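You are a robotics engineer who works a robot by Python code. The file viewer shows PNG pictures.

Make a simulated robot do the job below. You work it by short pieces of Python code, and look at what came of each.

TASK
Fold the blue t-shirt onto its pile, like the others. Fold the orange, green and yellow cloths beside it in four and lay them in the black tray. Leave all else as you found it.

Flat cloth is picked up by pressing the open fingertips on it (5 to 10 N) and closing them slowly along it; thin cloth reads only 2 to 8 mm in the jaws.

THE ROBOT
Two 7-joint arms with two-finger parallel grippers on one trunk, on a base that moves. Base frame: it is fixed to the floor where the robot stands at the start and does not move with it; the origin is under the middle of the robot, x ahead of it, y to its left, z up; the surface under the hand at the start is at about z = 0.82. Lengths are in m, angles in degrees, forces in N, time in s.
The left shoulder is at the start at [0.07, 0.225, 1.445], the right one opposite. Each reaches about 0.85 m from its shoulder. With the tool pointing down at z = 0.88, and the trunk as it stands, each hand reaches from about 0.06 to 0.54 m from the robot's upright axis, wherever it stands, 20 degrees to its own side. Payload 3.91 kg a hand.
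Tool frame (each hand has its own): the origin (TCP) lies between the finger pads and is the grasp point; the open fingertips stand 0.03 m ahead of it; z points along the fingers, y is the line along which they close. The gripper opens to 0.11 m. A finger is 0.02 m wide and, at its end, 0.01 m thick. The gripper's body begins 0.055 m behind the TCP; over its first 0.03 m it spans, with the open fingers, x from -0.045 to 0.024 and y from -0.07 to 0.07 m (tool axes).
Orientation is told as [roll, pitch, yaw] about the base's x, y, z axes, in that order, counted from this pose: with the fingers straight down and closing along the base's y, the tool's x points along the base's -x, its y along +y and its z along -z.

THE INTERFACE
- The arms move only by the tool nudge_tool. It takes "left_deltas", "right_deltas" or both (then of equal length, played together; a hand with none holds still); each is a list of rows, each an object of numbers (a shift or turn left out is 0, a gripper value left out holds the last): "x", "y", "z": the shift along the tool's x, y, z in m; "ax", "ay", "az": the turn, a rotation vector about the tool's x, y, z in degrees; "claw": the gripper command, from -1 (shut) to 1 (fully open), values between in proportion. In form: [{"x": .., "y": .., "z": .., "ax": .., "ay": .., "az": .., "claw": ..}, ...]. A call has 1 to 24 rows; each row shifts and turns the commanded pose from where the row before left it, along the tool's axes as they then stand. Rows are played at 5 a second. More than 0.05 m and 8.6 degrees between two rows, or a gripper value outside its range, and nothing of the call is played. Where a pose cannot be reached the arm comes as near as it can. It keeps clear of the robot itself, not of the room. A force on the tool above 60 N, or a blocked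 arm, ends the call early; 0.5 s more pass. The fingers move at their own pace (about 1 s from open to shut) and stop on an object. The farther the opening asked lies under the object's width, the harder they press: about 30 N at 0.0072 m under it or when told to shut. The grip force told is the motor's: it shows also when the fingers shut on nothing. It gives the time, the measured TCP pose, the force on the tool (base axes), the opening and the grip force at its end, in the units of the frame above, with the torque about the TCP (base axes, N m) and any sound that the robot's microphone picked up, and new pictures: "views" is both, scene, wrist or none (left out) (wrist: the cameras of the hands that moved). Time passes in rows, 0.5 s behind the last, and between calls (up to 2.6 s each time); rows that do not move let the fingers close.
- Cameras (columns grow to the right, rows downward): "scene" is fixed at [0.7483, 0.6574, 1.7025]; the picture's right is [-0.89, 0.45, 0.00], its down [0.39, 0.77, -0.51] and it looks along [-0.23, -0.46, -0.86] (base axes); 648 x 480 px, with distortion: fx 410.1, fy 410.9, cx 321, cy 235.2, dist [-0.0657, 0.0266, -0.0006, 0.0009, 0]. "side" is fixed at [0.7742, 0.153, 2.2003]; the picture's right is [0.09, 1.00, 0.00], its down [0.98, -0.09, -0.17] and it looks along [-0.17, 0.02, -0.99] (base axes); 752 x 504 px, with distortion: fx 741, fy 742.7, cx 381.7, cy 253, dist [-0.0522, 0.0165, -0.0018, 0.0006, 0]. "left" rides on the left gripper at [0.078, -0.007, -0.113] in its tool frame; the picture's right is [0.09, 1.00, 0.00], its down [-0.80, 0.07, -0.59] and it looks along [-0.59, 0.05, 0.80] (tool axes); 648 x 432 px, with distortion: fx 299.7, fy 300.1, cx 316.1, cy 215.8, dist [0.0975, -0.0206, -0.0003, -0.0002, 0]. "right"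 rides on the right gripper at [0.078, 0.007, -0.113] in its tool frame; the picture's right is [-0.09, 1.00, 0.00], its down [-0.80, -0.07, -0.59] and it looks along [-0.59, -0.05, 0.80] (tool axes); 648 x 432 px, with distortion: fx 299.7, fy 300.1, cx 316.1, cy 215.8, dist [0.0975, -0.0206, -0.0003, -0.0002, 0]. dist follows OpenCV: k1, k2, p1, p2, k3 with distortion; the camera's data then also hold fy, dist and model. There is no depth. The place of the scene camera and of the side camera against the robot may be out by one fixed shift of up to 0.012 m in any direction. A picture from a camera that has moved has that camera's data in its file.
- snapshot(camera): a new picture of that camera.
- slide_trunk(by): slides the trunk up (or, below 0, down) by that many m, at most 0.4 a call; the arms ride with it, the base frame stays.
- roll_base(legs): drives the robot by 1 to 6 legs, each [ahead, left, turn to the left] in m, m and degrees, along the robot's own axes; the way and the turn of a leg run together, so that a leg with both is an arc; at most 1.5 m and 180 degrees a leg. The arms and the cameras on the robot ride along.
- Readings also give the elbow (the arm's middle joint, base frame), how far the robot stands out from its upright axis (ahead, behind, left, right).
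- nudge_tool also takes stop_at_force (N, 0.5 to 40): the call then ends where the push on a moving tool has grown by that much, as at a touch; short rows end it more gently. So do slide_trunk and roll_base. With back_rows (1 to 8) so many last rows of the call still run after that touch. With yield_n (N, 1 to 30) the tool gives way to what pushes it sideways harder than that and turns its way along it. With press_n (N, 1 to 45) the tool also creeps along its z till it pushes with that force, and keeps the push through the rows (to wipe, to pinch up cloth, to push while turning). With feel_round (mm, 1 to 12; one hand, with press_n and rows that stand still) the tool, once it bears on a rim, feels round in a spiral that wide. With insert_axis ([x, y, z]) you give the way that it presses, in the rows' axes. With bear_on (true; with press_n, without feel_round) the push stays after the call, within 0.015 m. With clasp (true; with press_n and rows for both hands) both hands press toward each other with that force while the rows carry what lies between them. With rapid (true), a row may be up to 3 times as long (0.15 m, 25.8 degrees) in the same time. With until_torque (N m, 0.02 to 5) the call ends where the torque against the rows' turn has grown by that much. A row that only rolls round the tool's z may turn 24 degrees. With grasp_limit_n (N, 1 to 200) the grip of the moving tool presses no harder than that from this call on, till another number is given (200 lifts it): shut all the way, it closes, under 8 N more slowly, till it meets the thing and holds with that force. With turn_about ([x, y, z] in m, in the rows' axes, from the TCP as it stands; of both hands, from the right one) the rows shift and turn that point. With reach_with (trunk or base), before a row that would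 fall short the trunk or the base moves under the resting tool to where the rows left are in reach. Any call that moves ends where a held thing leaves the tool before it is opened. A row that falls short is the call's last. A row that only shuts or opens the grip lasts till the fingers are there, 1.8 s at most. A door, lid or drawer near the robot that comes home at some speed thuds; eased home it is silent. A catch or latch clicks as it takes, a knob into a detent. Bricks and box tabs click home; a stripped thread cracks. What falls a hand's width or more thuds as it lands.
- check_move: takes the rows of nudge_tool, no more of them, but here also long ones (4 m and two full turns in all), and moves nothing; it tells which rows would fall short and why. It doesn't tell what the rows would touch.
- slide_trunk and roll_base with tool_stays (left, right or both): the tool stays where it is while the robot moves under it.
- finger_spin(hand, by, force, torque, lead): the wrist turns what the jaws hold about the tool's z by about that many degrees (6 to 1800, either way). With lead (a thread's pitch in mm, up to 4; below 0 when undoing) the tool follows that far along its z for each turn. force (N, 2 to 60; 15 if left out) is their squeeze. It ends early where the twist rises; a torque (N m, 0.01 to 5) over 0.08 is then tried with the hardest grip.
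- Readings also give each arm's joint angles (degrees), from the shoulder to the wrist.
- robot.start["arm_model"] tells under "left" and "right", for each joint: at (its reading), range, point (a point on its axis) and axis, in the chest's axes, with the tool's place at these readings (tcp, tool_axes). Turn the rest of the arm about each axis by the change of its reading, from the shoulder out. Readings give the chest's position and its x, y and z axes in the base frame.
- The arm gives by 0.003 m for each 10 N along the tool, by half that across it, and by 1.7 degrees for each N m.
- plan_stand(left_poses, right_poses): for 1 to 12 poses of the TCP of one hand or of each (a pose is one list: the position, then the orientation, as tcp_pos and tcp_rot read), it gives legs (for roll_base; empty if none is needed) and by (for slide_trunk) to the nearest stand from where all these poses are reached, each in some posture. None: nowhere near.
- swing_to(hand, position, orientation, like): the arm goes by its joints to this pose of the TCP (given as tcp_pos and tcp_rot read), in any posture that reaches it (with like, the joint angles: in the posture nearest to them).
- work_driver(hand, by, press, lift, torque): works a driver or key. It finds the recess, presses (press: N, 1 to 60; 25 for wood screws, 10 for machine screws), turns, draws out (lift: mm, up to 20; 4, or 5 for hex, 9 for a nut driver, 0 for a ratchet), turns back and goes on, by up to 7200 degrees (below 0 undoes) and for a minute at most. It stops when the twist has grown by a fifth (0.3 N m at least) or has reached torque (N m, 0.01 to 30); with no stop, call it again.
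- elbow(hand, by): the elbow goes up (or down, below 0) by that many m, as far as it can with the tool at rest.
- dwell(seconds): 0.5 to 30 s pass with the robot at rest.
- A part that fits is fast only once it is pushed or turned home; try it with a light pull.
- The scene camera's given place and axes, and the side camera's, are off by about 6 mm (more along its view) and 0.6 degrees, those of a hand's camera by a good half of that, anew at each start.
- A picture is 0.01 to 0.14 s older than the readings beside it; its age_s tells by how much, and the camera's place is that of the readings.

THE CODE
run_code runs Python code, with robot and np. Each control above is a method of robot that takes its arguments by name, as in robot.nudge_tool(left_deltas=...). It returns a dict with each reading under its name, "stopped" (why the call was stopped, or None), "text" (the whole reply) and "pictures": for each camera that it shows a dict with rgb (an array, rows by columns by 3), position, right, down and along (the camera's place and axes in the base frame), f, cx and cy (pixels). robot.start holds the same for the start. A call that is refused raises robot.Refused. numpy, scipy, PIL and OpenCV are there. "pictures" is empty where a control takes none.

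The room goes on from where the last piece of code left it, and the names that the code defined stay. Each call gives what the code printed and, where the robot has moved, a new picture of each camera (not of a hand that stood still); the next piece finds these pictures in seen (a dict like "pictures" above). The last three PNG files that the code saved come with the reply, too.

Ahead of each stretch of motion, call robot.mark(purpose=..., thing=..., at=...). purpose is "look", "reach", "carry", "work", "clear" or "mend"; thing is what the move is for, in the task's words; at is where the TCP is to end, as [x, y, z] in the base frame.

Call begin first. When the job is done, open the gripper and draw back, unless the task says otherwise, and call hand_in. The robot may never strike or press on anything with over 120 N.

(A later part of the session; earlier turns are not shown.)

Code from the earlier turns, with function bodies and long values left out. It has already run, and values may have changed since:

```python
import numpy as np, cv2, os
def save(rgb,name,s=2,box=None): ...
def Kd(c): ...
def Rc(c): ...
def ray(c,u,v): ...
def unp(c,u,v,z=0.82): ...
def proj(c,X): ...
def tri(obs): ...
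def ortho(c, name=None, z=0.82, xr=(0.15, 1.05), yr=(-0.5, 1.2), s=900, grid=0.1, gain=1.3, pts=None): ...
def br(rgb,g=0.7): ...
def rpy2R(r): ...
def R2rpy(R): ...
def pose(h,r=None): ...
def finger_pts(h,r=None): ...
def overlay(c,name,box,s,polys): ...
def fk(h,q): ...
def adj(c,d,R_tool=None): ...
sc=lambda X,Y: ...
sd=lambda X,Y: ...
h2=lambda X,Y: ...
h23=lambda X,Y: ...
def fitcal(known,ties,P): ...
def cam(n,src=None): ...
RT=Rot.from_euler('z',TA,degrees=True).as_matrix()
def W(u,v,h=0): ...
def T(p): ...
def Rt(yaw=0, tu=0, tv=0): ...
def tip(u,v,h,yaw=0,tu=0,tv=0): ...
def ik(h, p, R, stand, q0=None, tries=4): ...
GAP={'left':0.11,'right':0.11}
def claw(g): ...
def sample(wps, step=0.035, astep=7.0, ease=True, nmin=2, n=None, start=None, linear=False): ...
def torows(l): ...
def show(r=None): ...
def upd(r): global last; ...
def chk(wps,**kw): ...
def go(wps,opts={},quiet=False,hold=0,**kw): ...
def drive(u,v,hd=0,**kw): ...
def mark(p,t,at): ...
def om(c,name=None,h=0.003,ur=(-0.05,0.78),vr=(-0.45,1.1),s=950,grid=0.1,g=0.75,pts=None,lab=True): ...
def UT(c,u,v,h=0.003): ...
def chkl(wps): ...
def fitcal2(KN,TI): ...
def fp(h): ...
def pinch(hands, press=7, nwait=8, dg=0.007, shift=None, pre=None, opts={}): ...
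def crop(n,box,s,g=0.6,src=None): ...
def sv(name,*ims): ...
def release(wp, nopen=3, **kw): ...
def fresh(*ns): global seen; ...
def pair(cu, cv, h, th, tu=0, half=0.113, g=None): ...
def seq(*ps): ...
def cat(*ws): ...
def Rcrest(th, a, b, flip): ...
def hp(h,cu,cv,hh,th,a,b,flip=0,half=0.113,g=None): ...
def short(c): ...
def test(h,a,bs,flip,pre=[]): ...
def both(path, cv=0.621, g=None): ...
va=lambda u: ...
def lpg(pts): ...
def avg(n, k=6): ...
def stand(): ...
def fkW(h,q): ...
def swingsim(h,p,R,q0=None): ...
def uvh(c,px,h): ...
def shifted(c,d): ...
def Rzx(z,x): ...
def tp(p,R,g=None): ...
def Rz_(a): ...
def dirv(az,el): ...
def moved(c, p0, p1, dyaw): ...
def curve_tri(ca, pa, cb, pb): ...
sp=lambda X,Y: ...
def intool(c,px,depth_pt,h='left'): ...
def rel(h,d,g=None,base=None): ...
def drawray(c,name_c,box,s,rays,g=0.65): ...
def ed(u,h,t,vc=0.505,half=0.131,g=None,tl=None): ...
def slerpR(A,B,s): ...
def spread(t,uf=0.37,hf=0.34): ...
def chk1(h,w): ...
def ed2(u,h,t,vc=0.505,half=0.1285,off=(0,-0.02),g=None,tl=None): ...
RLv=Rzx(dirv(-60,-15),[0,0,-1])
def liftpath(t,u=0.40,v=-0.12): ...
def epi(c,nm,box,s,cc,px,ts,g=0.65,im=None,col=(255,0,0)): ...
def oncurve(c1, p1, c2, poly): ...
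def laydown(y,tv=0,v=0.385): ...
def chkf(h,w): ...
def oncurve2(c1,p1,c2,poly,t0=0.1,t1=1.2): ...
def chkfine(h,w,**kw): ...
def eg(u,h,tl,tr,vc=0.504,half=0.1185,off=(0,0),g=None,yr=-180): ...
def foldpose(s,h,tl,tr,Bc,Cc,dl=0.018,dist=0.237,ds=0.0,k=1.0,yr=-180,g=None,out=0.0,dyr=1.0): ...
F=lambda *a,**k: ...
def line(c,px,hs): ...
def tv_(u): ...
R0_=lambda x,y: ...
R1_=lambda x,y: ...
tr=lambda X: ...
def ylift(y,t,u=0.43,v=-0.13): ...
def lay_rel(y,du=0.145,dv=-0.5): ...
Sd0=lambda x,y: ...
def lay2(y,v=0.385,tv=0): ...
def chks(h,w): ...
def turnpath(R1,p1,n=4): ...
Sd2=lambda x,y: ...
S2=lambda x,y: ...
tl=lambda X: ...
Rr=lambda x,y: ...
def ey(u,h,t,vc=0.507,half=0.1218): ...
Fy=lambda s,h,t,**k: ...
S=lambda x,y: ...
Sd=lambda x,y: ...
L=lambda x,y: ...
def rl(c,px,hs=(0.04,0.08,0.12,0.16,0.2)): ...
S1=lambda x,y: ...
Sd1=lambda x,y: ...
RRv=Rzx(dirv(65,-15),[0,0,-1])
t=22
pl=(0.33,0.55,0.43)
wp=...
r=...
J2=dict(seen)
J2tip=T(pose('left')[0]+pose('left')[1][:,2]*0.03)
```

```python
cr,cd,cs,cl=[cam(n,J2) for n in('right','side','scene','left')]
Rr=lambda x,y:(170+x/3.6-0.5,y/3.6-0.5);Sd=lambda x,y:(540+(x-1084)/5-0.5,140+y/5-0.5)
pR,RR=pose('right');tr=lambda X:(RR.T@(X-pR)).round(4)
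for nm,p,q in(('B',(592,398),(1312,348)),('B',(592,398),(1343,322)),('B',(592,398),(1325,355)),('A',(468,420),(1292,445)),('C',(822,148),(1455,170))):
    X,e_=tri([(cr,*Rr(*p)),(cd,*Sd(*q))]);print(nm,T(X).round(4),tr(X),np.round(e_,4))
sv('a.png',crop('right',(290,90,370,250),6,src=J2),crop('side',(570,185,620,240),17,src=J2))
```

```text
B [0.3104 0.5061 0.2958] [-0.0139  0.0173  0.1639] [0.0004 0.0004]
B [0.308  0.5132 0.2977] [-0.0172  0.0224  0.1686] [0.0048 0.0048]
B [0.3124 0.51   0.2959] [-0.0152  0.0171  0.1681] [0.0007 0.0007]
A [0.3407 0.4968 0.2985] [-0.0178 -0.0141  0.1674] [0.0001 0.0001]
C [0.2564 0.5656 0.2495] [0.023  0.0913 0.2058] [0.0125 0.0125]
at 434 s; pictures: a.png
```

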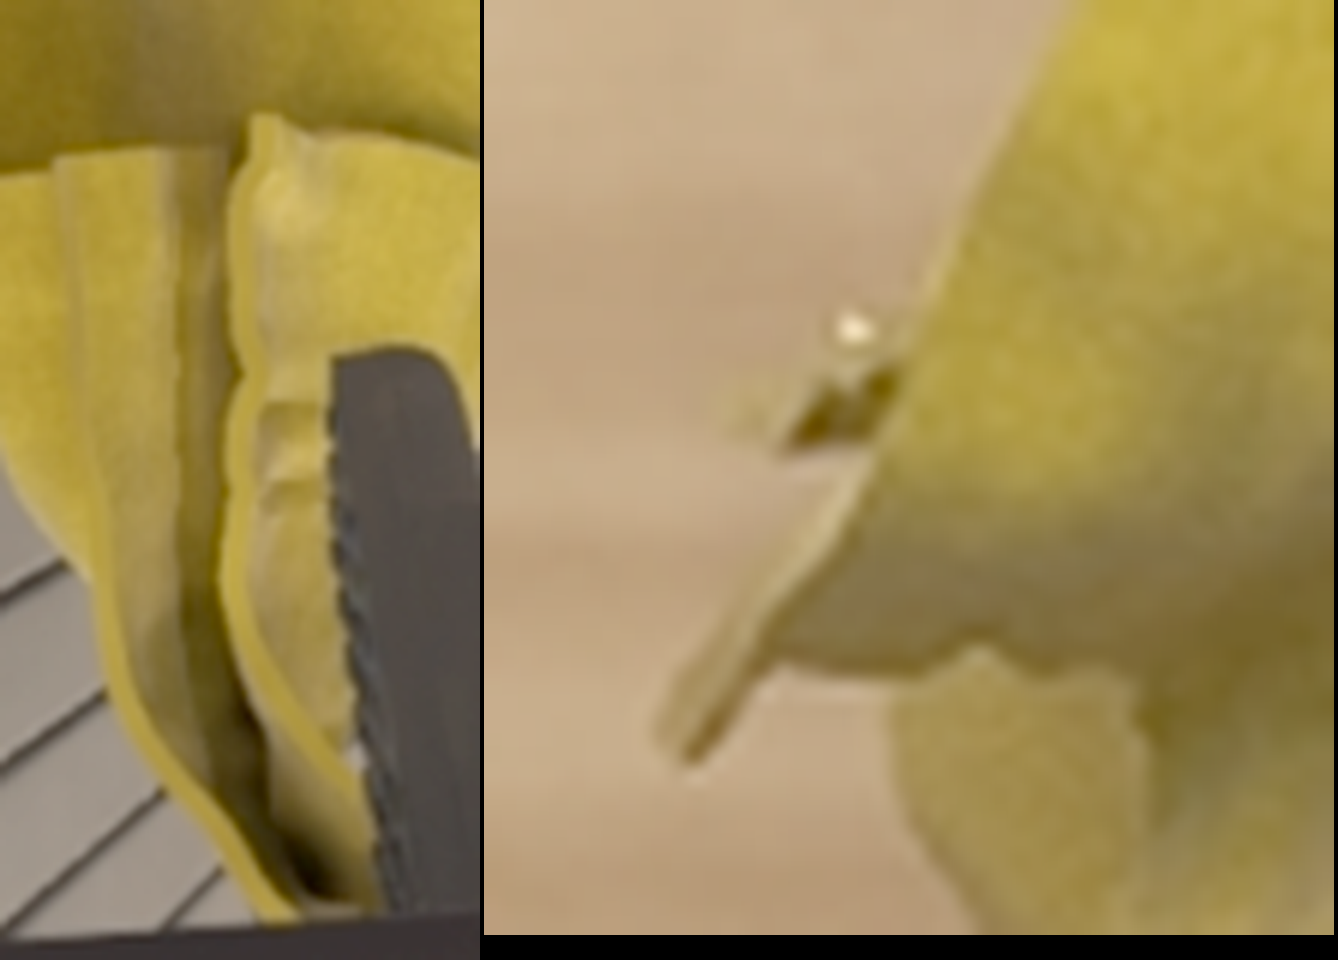

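```python
TB=np.array([0.3104,0.5061,0.2958]);zg=dirv(84,-8);RRg=Rzx(zg,[0,0,-1]);ax=RT.T@RRg
pre=TB-ax[:,0]*0.017-zg*0.045+ax[:,1]*0.003
w=[tp(pre,RRg,0.028)]
r=chk({'right':w+[tp(pre+zg*0.07,RRg)]},step=0.02)
if 'every row' in r['text']:
    mark('mend','yellow cloth',w[-1][0])
    r=go({'right':w},step=0.02,astep=5)
    for n in('scene','side','right'): avg(n,8)
    J3=dict(seen)
    sv('a.png',crop('right',(220,20,420,250),4.2),crop('side',(540,170,640,250),10))
    sv('b.png',crop('scene',(350,200,450,310),8))
```

```text
rows 10 every row is in reach
rows 7
left tip(T) [0.33   0.5488 0.4332] rot [21.7, 2.2, -99.3] F [0.0, 0.5, -1.6] gap 0.0045 19.9 q [120, 15, -109, 100, -72, 4, 78] elb h 0.77
right tip(T) [0.3033 0.4644 0.3194] rot [-0.4, -82.0, 80.4] F [-1.2, -0.6, 0.6] gap 0.0297 0.0 q [51, 57, -81, 90, -12, 46, 49] elb h 0.52
t 436.3 stopped None base [0.035, 0.5448, -3.6] chest z 1.4468
["right joints allow a turn about the tool's z of: [160.0, -260.0]"]
at 439 s; pictures: scene, right, side, a.png, b.png
```

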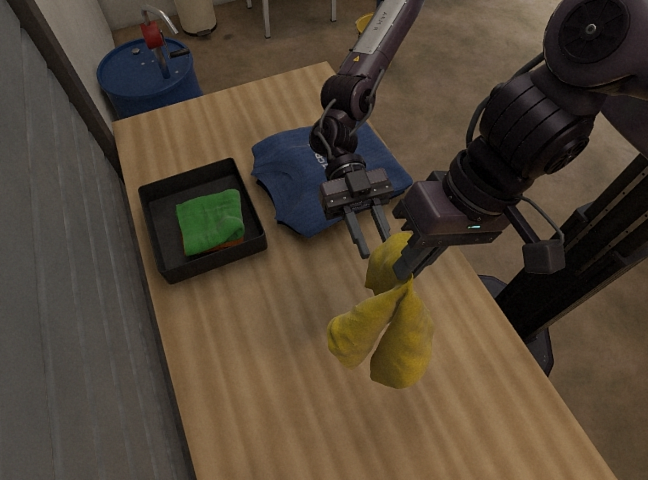

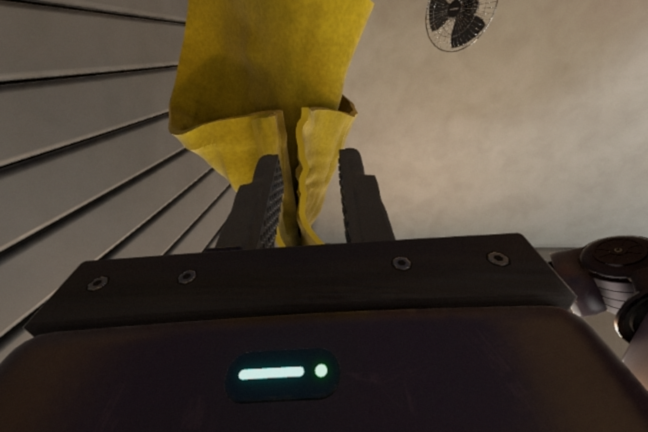

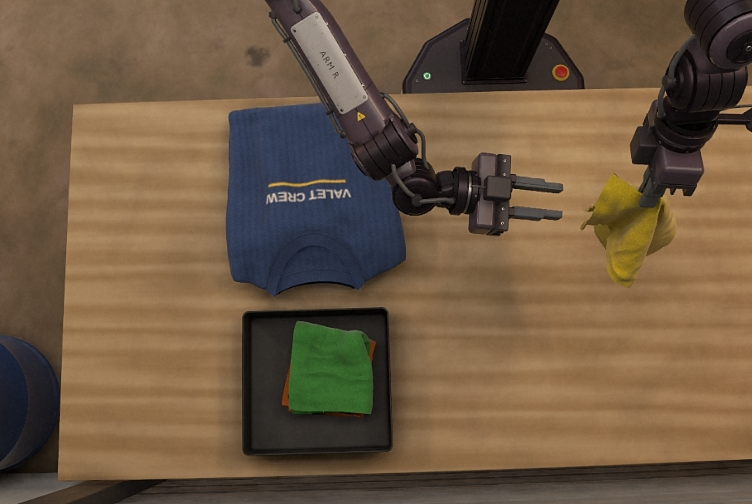

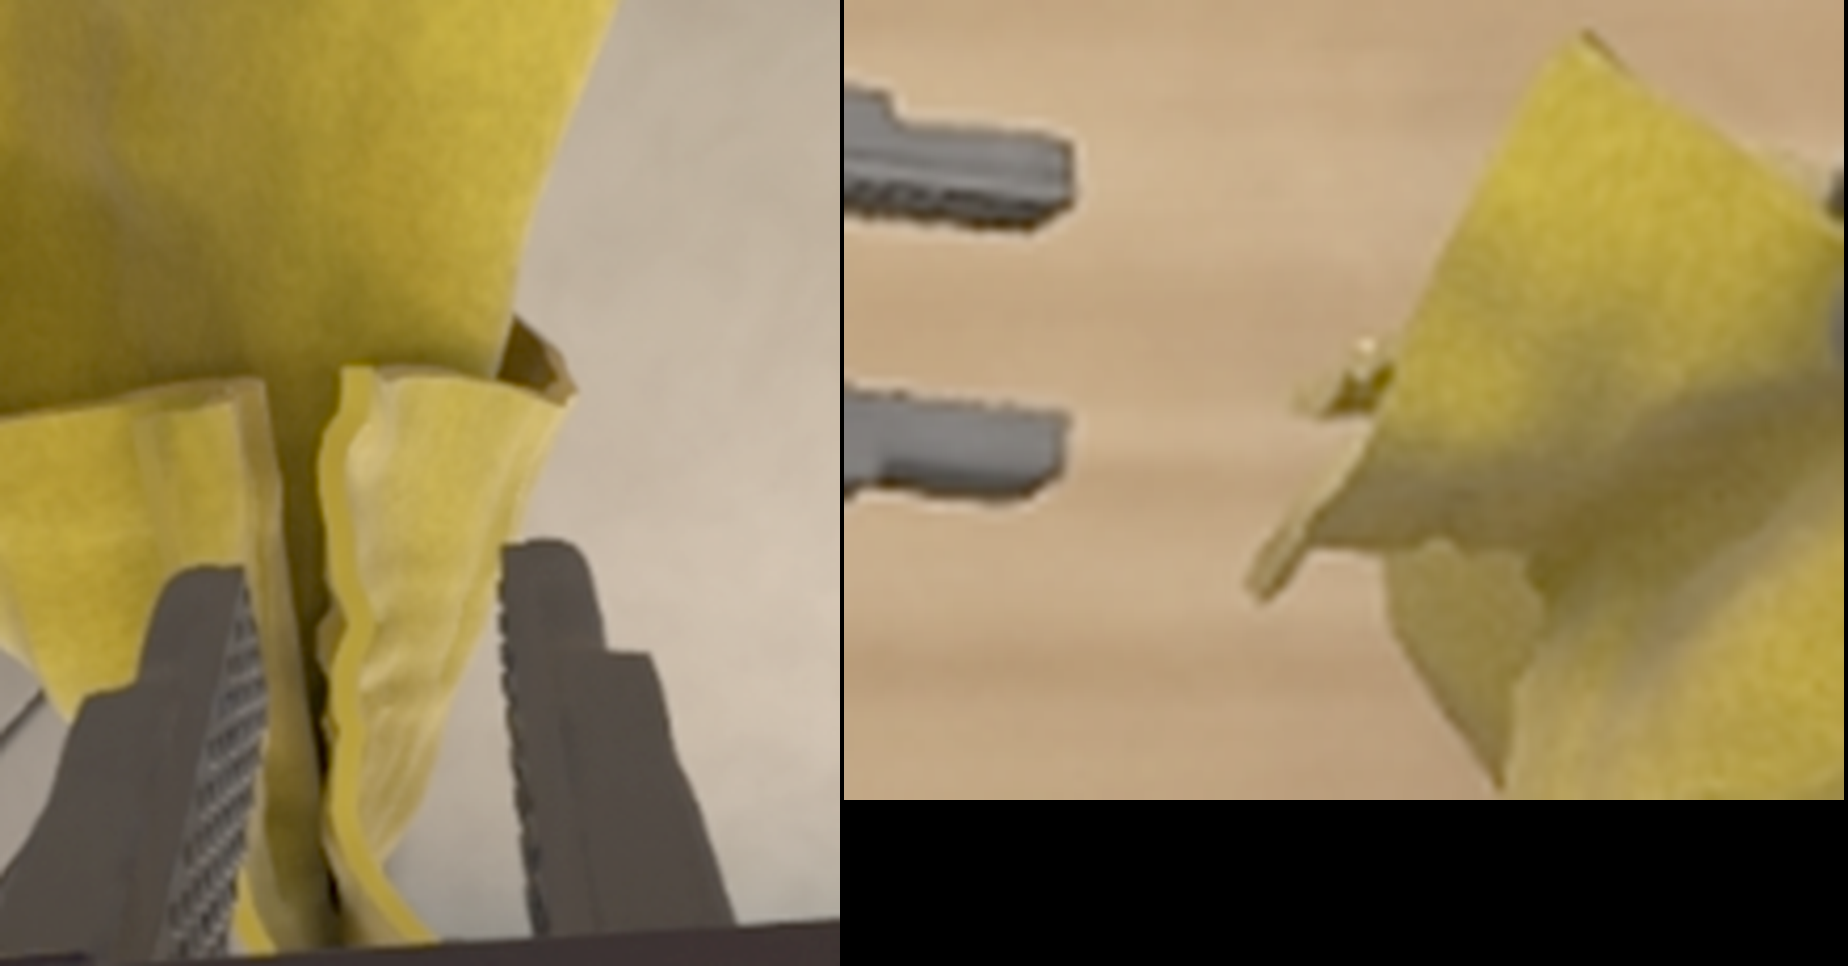

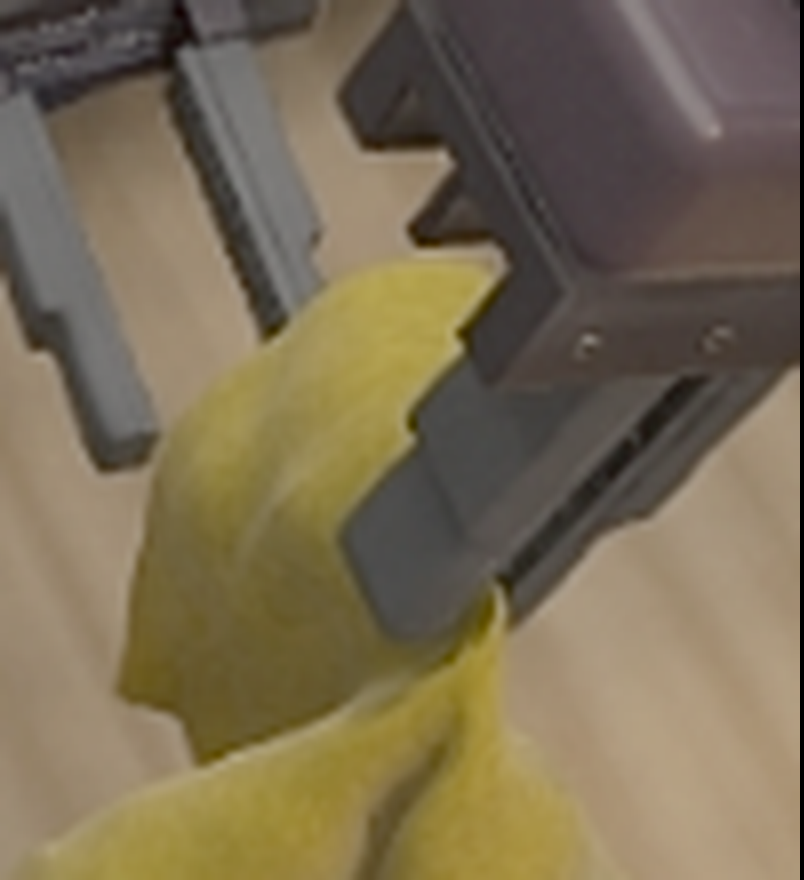

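```python
c2=cam('right',J2);c3=cam('right',J3);cd=cam('side',J3)
R3=lambda x,y:(220+x/4.2-0.5,20+y/4.2-0.5);R2=lambda x,y:(290+x/6-0.5,90+y/6-0.5);Sd=lambda x,y:(540+(x-844)/10-0.5,170+y/10-0.5)
pR,RR=pose('right');tr=lambda X:(RR.T@(X-pR)).round(4)
for nm,obs in dict(B=[(c3,*R3(356,368)),(c2,*R2(265,117)),(cd,*Sd(1295,402))],B2=[(c3,*R3(356,368)),(c2,*R2(265,117))],notch=[(c3,*R3(358,620)),(c2,*R2(250,375))],bulge=[(c3,*R3(332,470)),(c2,*R2(238,215))],A=[(c3,*R3(145,400)),(c2,*R2(63,158)),(cd,*Sd(1258,595))],Abend=[(c3,*R3(238,402)),(c2,*R2(172,150))]).items():
    X,e_=tri(obs);print(nm,T(X).round(4),tr(X),np.round(e_,4))
for p in[(265,385),(280,500),(297,620)]: print('A flap silhouette',[intool(c3,R3(*p),pR+RR[:,2]*z,'right')[0].tolist() for z in(0.09,0.105,0.12)])
for p in[(400,370),(450,375),(500,382),(560,402)]:
    X,d=oncurve2(c3,R3(*p),c2,[R2(*q) for q in[(280,120),(310,138),(350,133),(420,140),(480,157),(560,185)]],0.15,0.35);print('B low edge',tr(X),round(d,1))
```

```text
B [0.3106 0.5056 0.2952] [ 0.0182 -0.0027  0.0747] [0.0005 0.0006 0.0009]
B2 [0.3103 0.5062 0.2953] [ 0.018  -0.0023  0.0752] [0.0003 0.0003]
notch [0.3136 0.5024 0.3321] [-0.018  -0.006   0.0668] [0.0001 0.0001]
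bulge [0.3151 0.5045 0.3089] [ 0.0047 -0.0073  0.0723] [0.0004 0.0004]
A [0.3404 0.4972 0.2973] [ 0.0168 -0.0332  0.0694] [0.0011 0.001  0.001 ]
Abend [0.3301 0.5137 0.2998] [ 0.0122 -0.0212  0.0842] [0.0007 0.0007]
A flap silhouette [[0.0119, -0.0177, 0.09], [0.0073, -0.0196, 0.105], [0.0027, -0.0215, 0.12]]
A flap silhouette [[-0.0067, -0.0182, 0.09], [-0.0127, -0.0201, 0.105], [-0.0187, -0.022, 0.12]]
A flap silhouette [[-0.0288, -0.0185, 0.09], [-0.0364, -0.0204, 0.105], [-0.0441, -0.0224, 0.12]]
B low edge [0.0112 0.0035 0.0935] 0.1
B low edge [0.0129 0.0112 0.0836] 0.0
B low edge [0.0133 0.0183 0.0767] 0.0
B low edge [0.0192 0.0241 0.0486] 0.0
at 439 s; pictures: none, as the robot has not moved
```

```python
w=[rel('right',(0.001,0.0038,0.03),0.0297),rel('right',(0.001,0.0038,0.063),0.0297)]
GAP['right']=0.028;w=[(p,R,0.028) for p,R,g in w]
mark('mend','yellow cloth',w[-1][0])
o=sample({'right':w},step=0.014);rows=torows(o['right'])+[dict(claw=claw(0.028)),dict(claw=-1.0),dict(claw=-1.0),dict(claw=-1.0)]
r=upd(robot.nudge_tool(right_deltas=rows));GAP['right']=0.0;show();print([l for l in r['text'].split('\n') if 'reach' in l])
for n in('scene','side','right'): avg(n,4)
J4=dict(seen)
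sv('a.png',crop('right',(220,20,420,250),4.2),crop('side',(540,170,640,250),10))
```

```text
left tip(T) [0.3301 0.5489 0.4331] rot [21.7, 2.2, -99.3] F [0.0, 0.3, -1.8] gap 0.0045 19.7 q [120, 15, -109, 100, -72, 4, 78] elb h 0.77
right tip(T) [0.3055 0.5265 0.3097] rot [0.7, -82.1, 79.9] F [-1.8, 0.4, -1.6] gap 0.0 23.6 q [50, 48, -81, 89, -12, 40, 48] elb h 0.49
t 441.7 stopped None base [0.035, 0.5448, -3.6] chest z 1.4468
[]
at 443 s; pictures: scene, right, side, a.png
```

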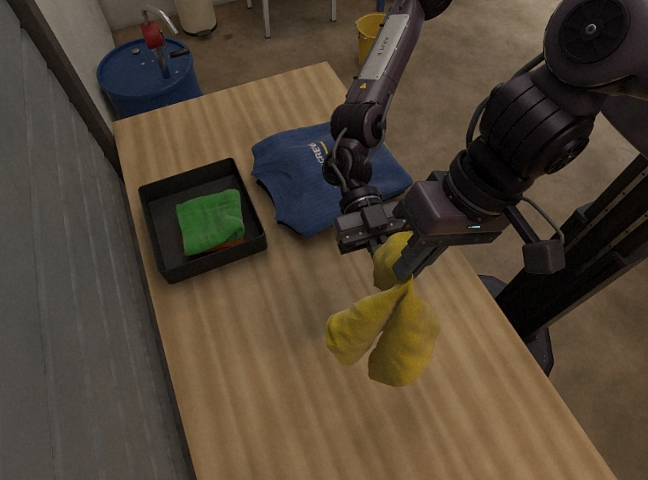

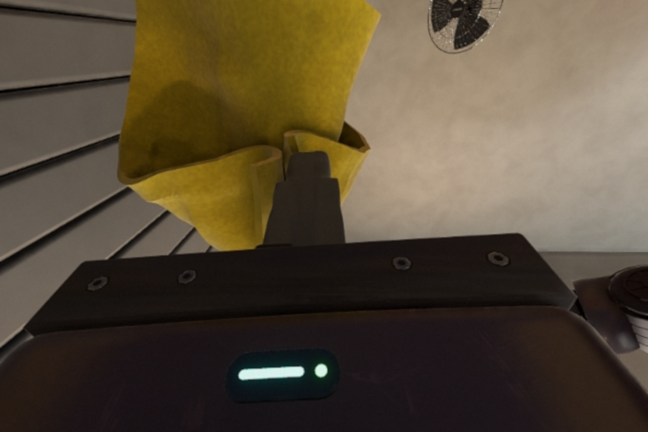

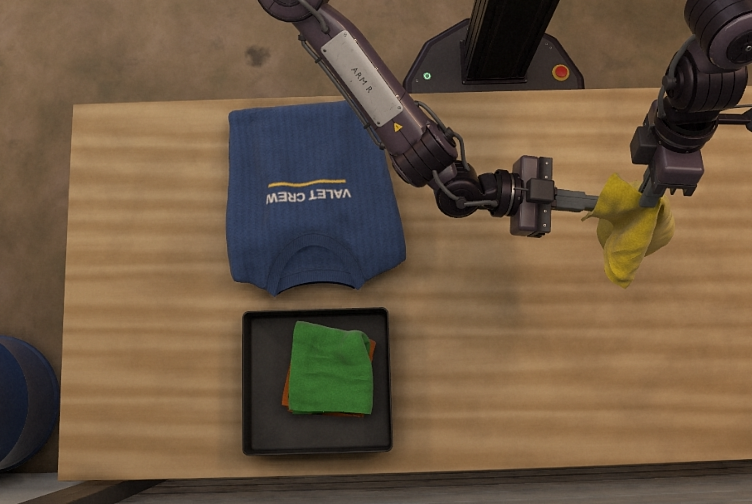

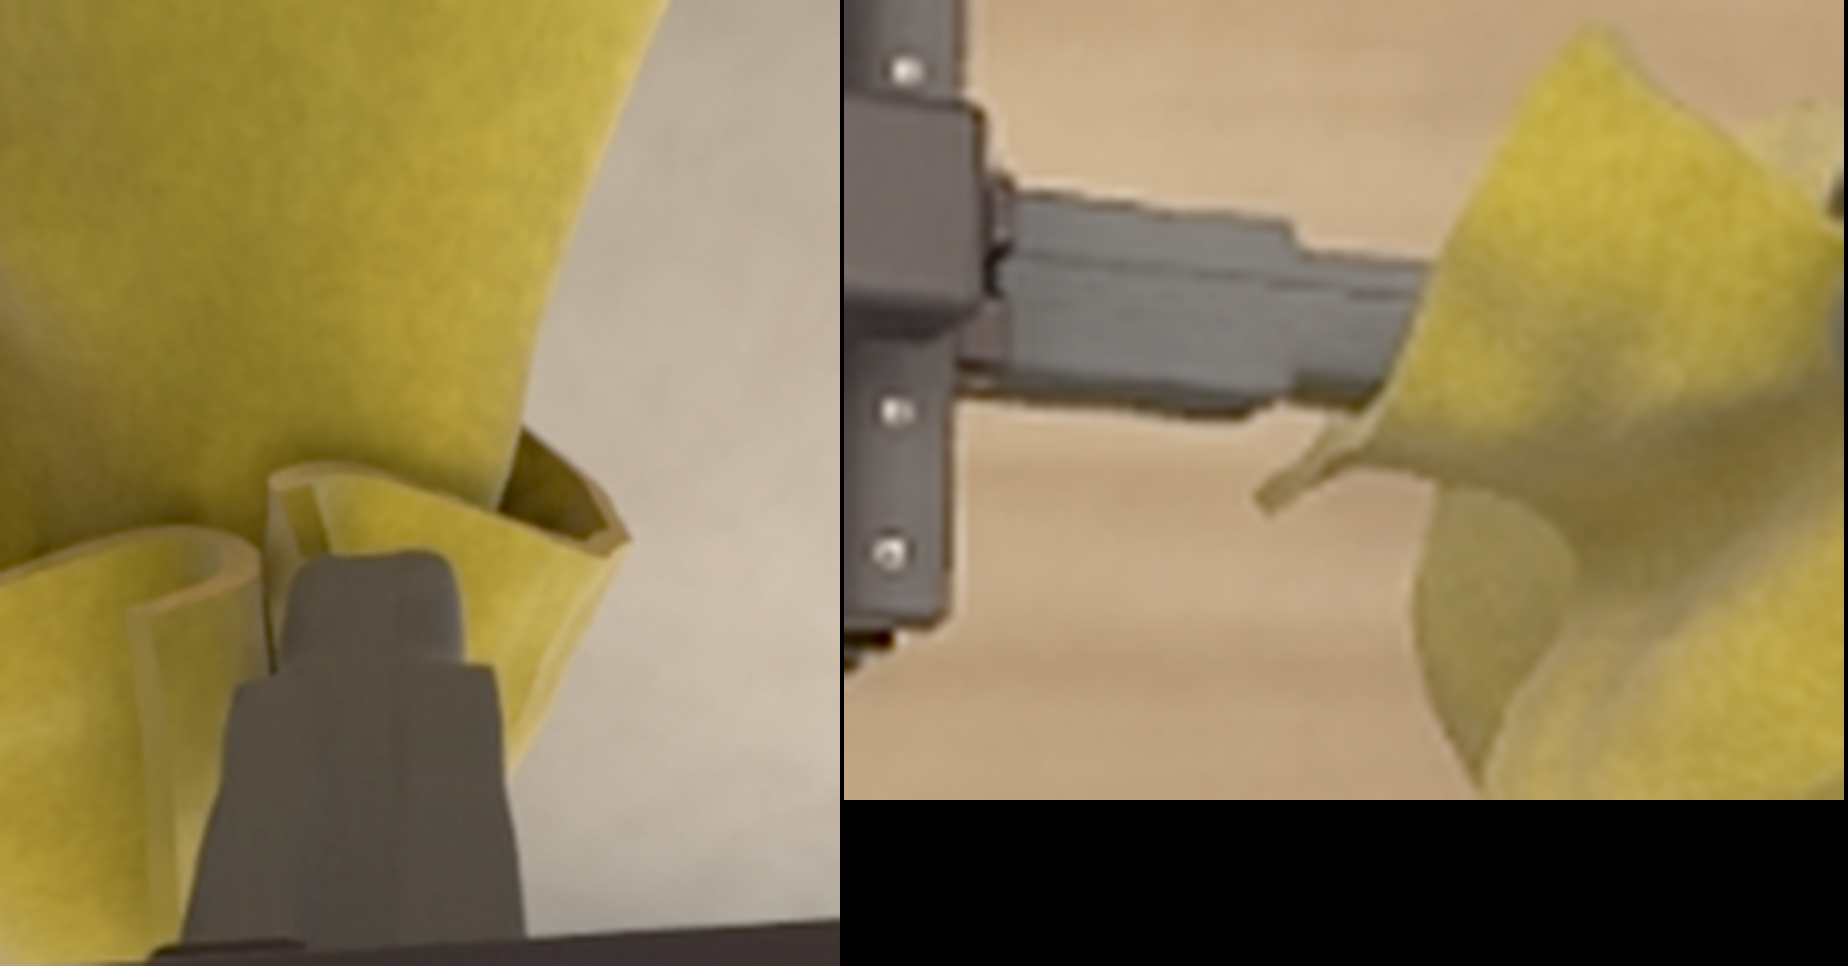

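```python
RL0=pose('left')[1];RR0=pose('right')[1];pl=T(pose('left')[0]+RL0[:,2]*0.03)
wp={'right':[rel('right',(0,0,-0.035),0.0),rel('right',(0,-0.002,-0.062),0.02),rel('right',(-0.001,-0.003,-0.07),0.03)],'left':[tp(pl,Rz_(-4)@RL0),tp(pl,Rz_(-18)@RL0),tp(pl,Rz_(-35)@RL0)]}
r=chk(wp,step=0.02,astep=5)
if 'every row' in r['text']:
    mark('mend','yellow cloth',wp['right'][-1][0])
    r=go(wp,step=0.02,astep=5)
```

```text
rows 10 every row is in reach
rows 10
left tip(T) [0.3309 0.549  0.4337] rot [21.6, 2.4, -134.2] F [-1.2, -0.6, -0.9] gap 0.0045 19.3 q [120, 25, -112, 104, -59, 9, 40] elb h 0.76
right tip(T) [0.3018 0.4577 0.3203] rot [0.6, -82.2, 79.8] F [-1.1, 1.2, -1.2] gap 0.0302 0.1 q [50, 57, -79, 90, -14, 47, 48] elb h 0.51
t 444.9 stopped None base [0.035, 0.5448, -3.6] chest z 1.4473
["left joints allow a turn about the tool's z of: [230.0, -140.0]", "right joints allow a turn about the tool's z of: [160.0, -260.0]"]
at 445 s; pictures: scene, right, left, side
```

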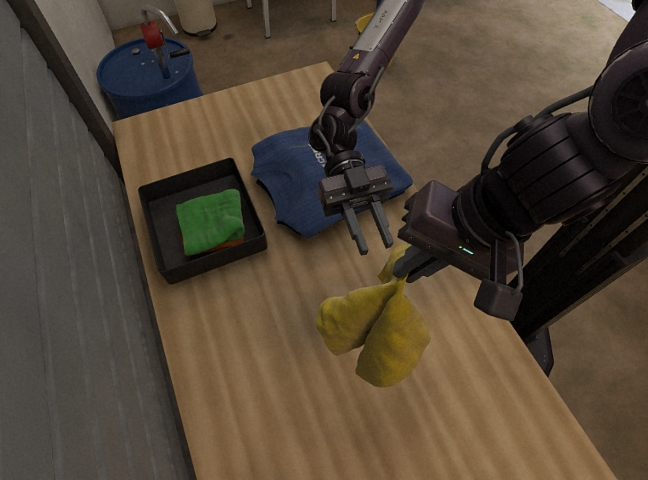

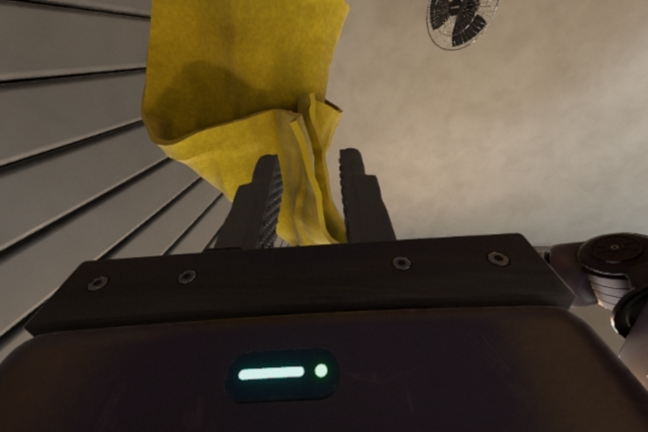

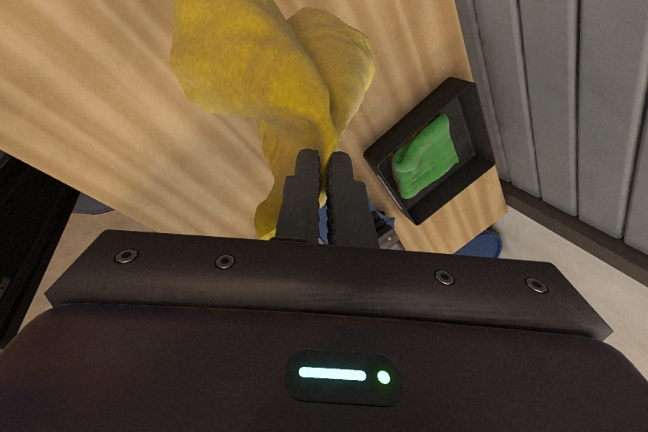

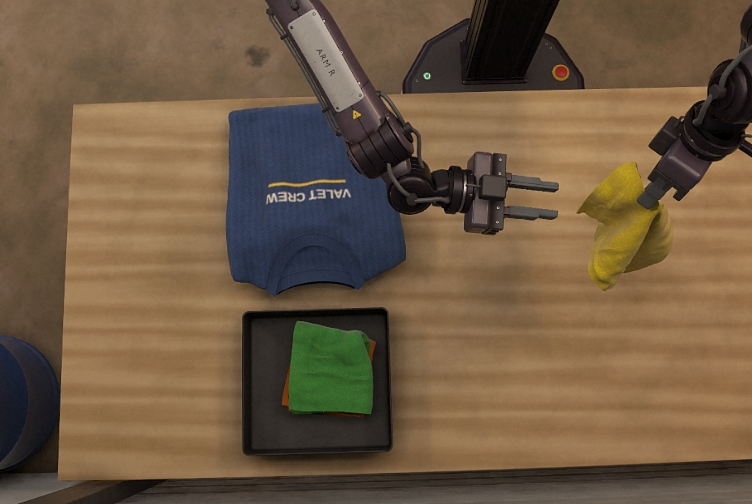

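```python
for n in('scene','side','right'): avg(n,8)
J5=dict(seen)
sv('a.png',crop('right',(220,20,420,250),4.2),crop('side',(540,160,640,250),10))
sv('b.png',crop('scene',(340,200,460,330),7))
```

```text
at 446 s; pictures: a.png, b.png
```

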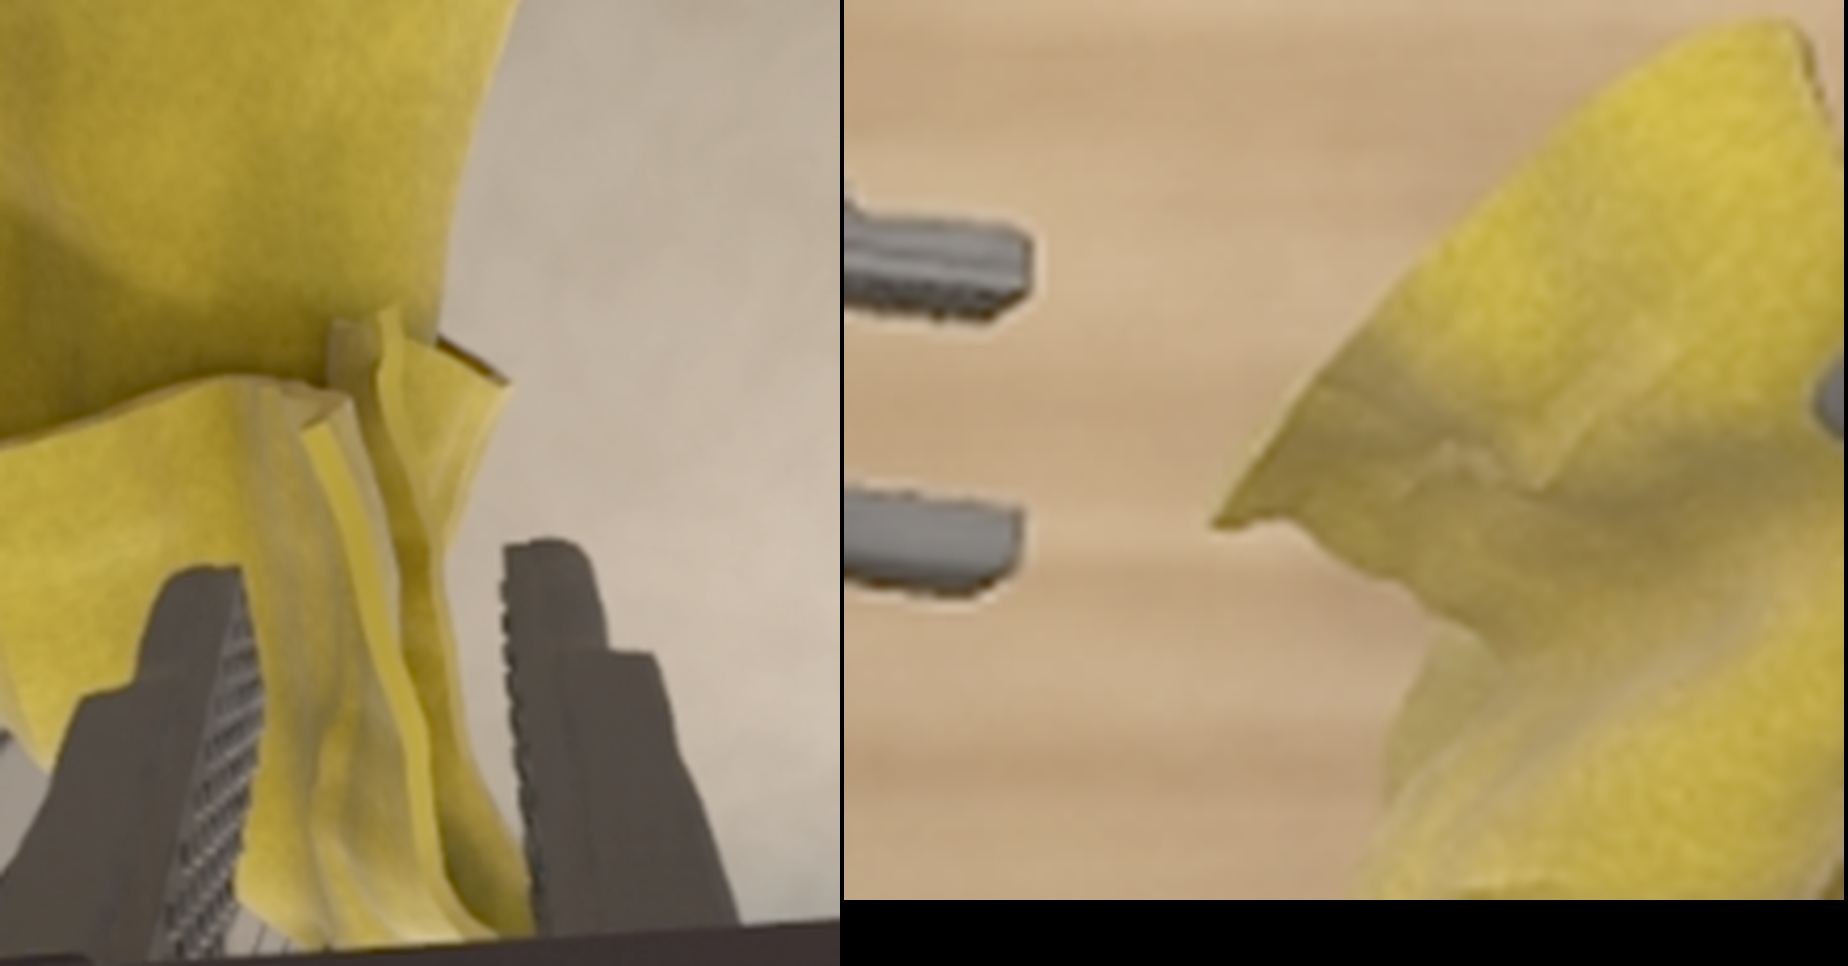

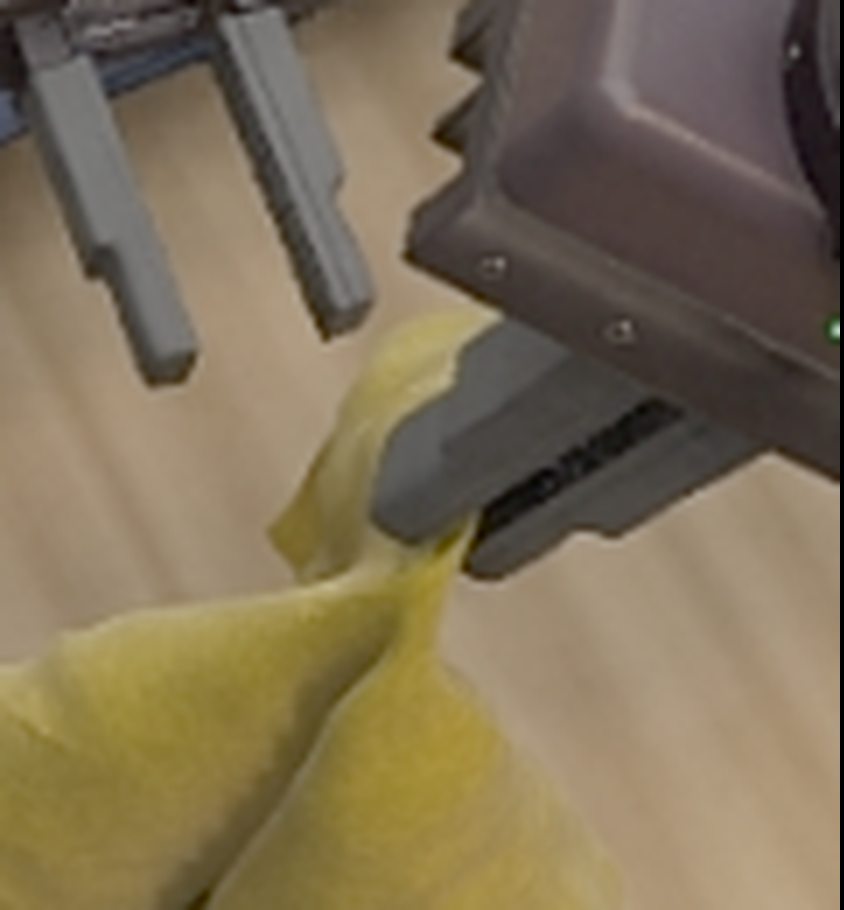

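```python
c5,cd,cs=[cam(n,J5) for n in('right','side','scene')]
R5=lambda x,y:(220+x/4.2-0.5,20+y/4.2-0.5);Sd=lambda x,y:(540+(x-844)/10-0.5,160+y/10-0.5);S=lambda x,y:(340+x/7-0.5,200+y/7-0.5)
pR,RR=pose('right');tr=lambda X:(RR.T@(X-pR)).round(4)
X,e_=tri([(c5,*R5(316,427)),(cd,*Sd(1212,523)),(cs,*S(268,528))]);print('A',T(X).round(4),tr(X),np.round(e_,4))
edge5=[R5(*p) for p in[(316,427),(345,500),(370,590),(390,670),(415,740),(422,820),(435,880),(480,935)]]
for p in[(1250,472),(1280,425),(1315,378),(1360,328)]:
    X,d=oncurve2(cd,Sd(*p),c5,edge5,0.9,1.3);print('side edge',tr(X),round(d,1))
low5=[R5(*p) for p in[(316,425),(345,400),(320,392),(280,382),(230,378),(180,390),(100,415)]]
for p in[(1280,520),(1320,545),(1380,580),(1440,620)]:
    X,d=oncurve2(cd,Sd(*p),c5,low5,0.9,1.3);print('low edge',tr(X),round(d,1))
c3m=moved(cam('right',J3),J2tip,T(pose('left')[0]+pose('left')[1][:,2]*0.03),-35)
for nm,p,q in(('B',(390,312),(356,368)),('Bbulge',(388,385),(332,470)),('A',(316,427),(145,400))):
    X,e_=tri([(c5,*R5(*p)),(c3m,*R3(*q))]);print(nm,tr(X),np.round(e_,4))
```

```text
A [0.315  0.4905 0.3023] [ 0.0133 -0.0097  0.0661] [0.0007 0.001  0.0004]
side edge [-0.0002 -0.006   0.0663] 0.2
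side edge [-0.0172 -0.0032  0.0636] 0.2
side edge [-0.0331 -0.0002  0.062 ] 0.2
side edge [-0.0563  0.0011  0.0586] 0.2
low edge [ 0.0144 -0.0088  0.0773] 0.0
low edge [ 0.0133 -0.0123  0.0832] 0.2
low edge [ 0.0118 -0.017   0.0922] 0.0
low edge [ 0.0099 -0.0226  0.101 ] 0.2
B [0.0103 0.0013 0.1197] [0.0029 0.0029]
Bbulge [-0.0008  0.0006  0.1098] [0.0049 0.0049]
A [ 0.0107 -0.0108  0.0829] [0.0031 0.0031]
at 446 s; pictures: none, as the robot has not moved
```

```python
w=[rel('right',(-0.003,-0.005,0.026),0.03),rel('right',(-0.003,-0.006,0.0545),0.03)]
mark('mend','yellow cloth',w[-1][0])
o=sample({'right':w},step=0.014);rows=torows(o['right'])+[dict(claw=claw(0.03)),dict(claw=-1.0),dict(claw=-1.0),dict(claw=-1.0)]
r=upd(robot.nudge_tool(right_deltas=rows));GAP['right']=0.0;show();print([l for l in r['text'].split('\n') if 'reach' in l])
for n in('scene','side','right'): avg(n,4)
J6=dict(seen)
sv('a.png',crop('right',(220,20,420,250),4.2),crop('side',(540,160,640,250),10))
```

```text
left tip(T) [0.3307 0.5488 0.4336] rot [21.6, 2.4, -134.1] F [-1.0, -0.4, -1.0] gap 0.0045 19.8 q [120, 25, -112, 104, -59, 9, 40] elb h 0.76
right tip(T) [0.3134 0.5117 0.3156] rot [-2.4, -82.1, 82.8] F [-0.9, 0.1, -1.6] gap 0.0028 30.1 q [52, 50, -81, 88, -12, 42, 48] elb h 0.5
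t 448.8 stopped None base [0.035, 0.5448, -3.6] chest z 1.4473
[]
at 449 s; pictures: scene, right, side, a.png
```

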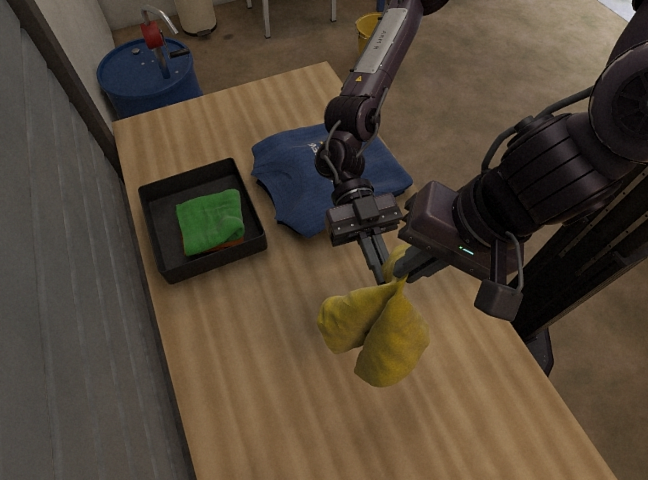

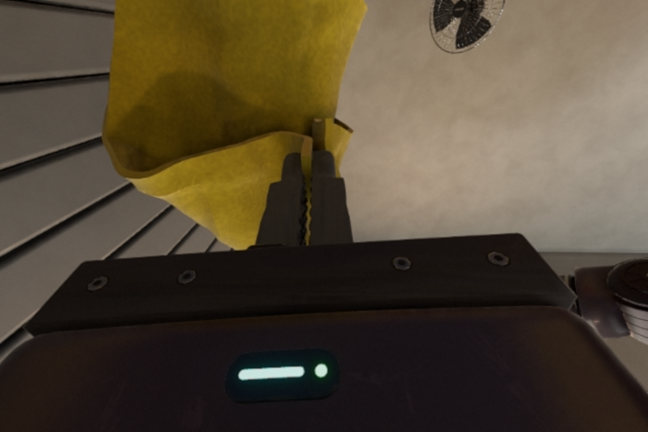

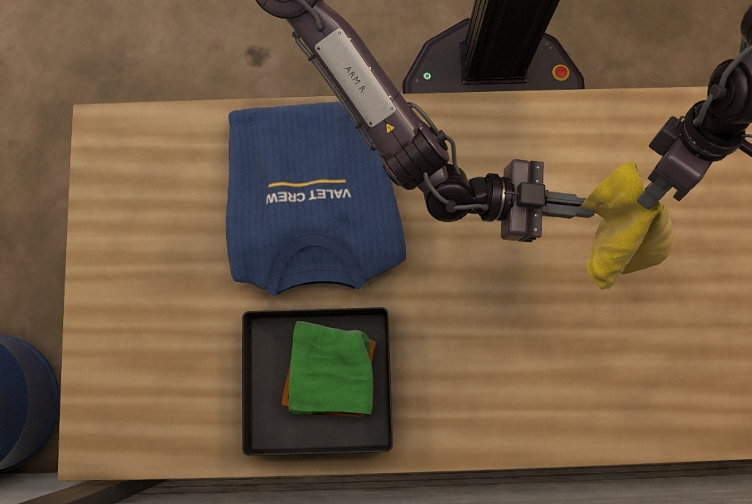

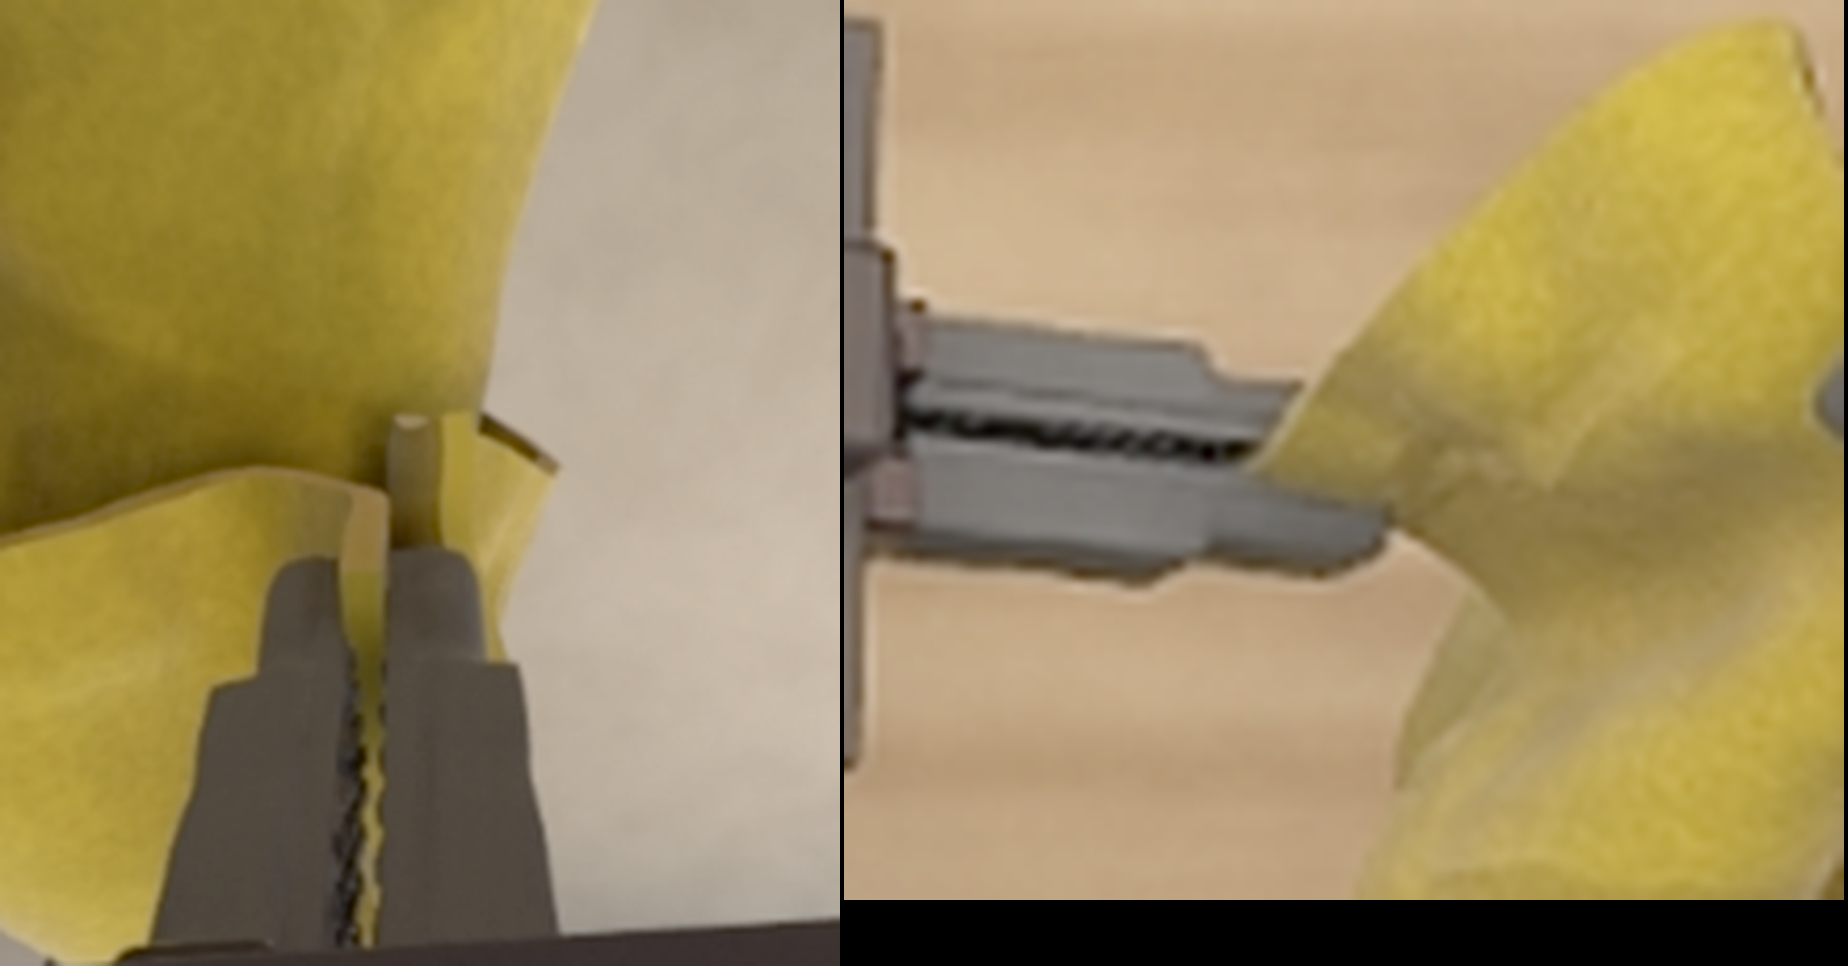

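```python
RL0=pose('left')[1];RR0=pose('right')[1]
RRa=Rt(90,20,38);RLa=Rt(-168,10,-42)
w1={'right':[tp((0.308,0.455,0.385),slerpR(RR0,RRa,0.4)),tp((0.31,0.425,0.49),RRa)],'left':[tp((0.335,0.55,0.435),slerpR(RL0,RLa,0.5)),tp((0.335,0.52,0.432),RLa)]}
RRb=Rt(90,25,0)
w2={'right':[tp((0.31,0.425,0.49),RRa),tp((0.305,0.42,0.492),Rt(90,21,30)),tp((0.295,0.415,0.497),Rt(90,23,14)),tp((0.285,0.41,0.50),RRb)],
    'left':[tp((0.335,0.518,0.428),RLa,0.035),tp((0.33,0.575,0.44),Rt(-150,12,-44),0.036),tp((0.28,0.625,0.37),slerpR(Rt(-150,12,-44),RLv,0.55),0.038),tp((0.19,0.615,0.28),RLv,0.04)]}
o=sample(w1,step=0.022,astep=6)
print([round(float(np.linalg.norm(a_[0]+a_[1][:,2]*0.03-b[0]-b[1][:,2]*0.03)),3) for a_,b in zip(o['left'],o['right'])])
r=chk(w1,step=0.022,astep=6);r2=chk(cat(w1,{h:w[1:] for h,w in w2.items()}))
```

```text
[0.125, 0.122, 0.118, 0.115, 0.114, 0.111, 0.109, 0.108, 0.107, 0.108, 0.11, 0.112, 0.114]
rows 12 every row is in reach
rows 24 every row is in reach
at 449 s; pictures: scene, side
```

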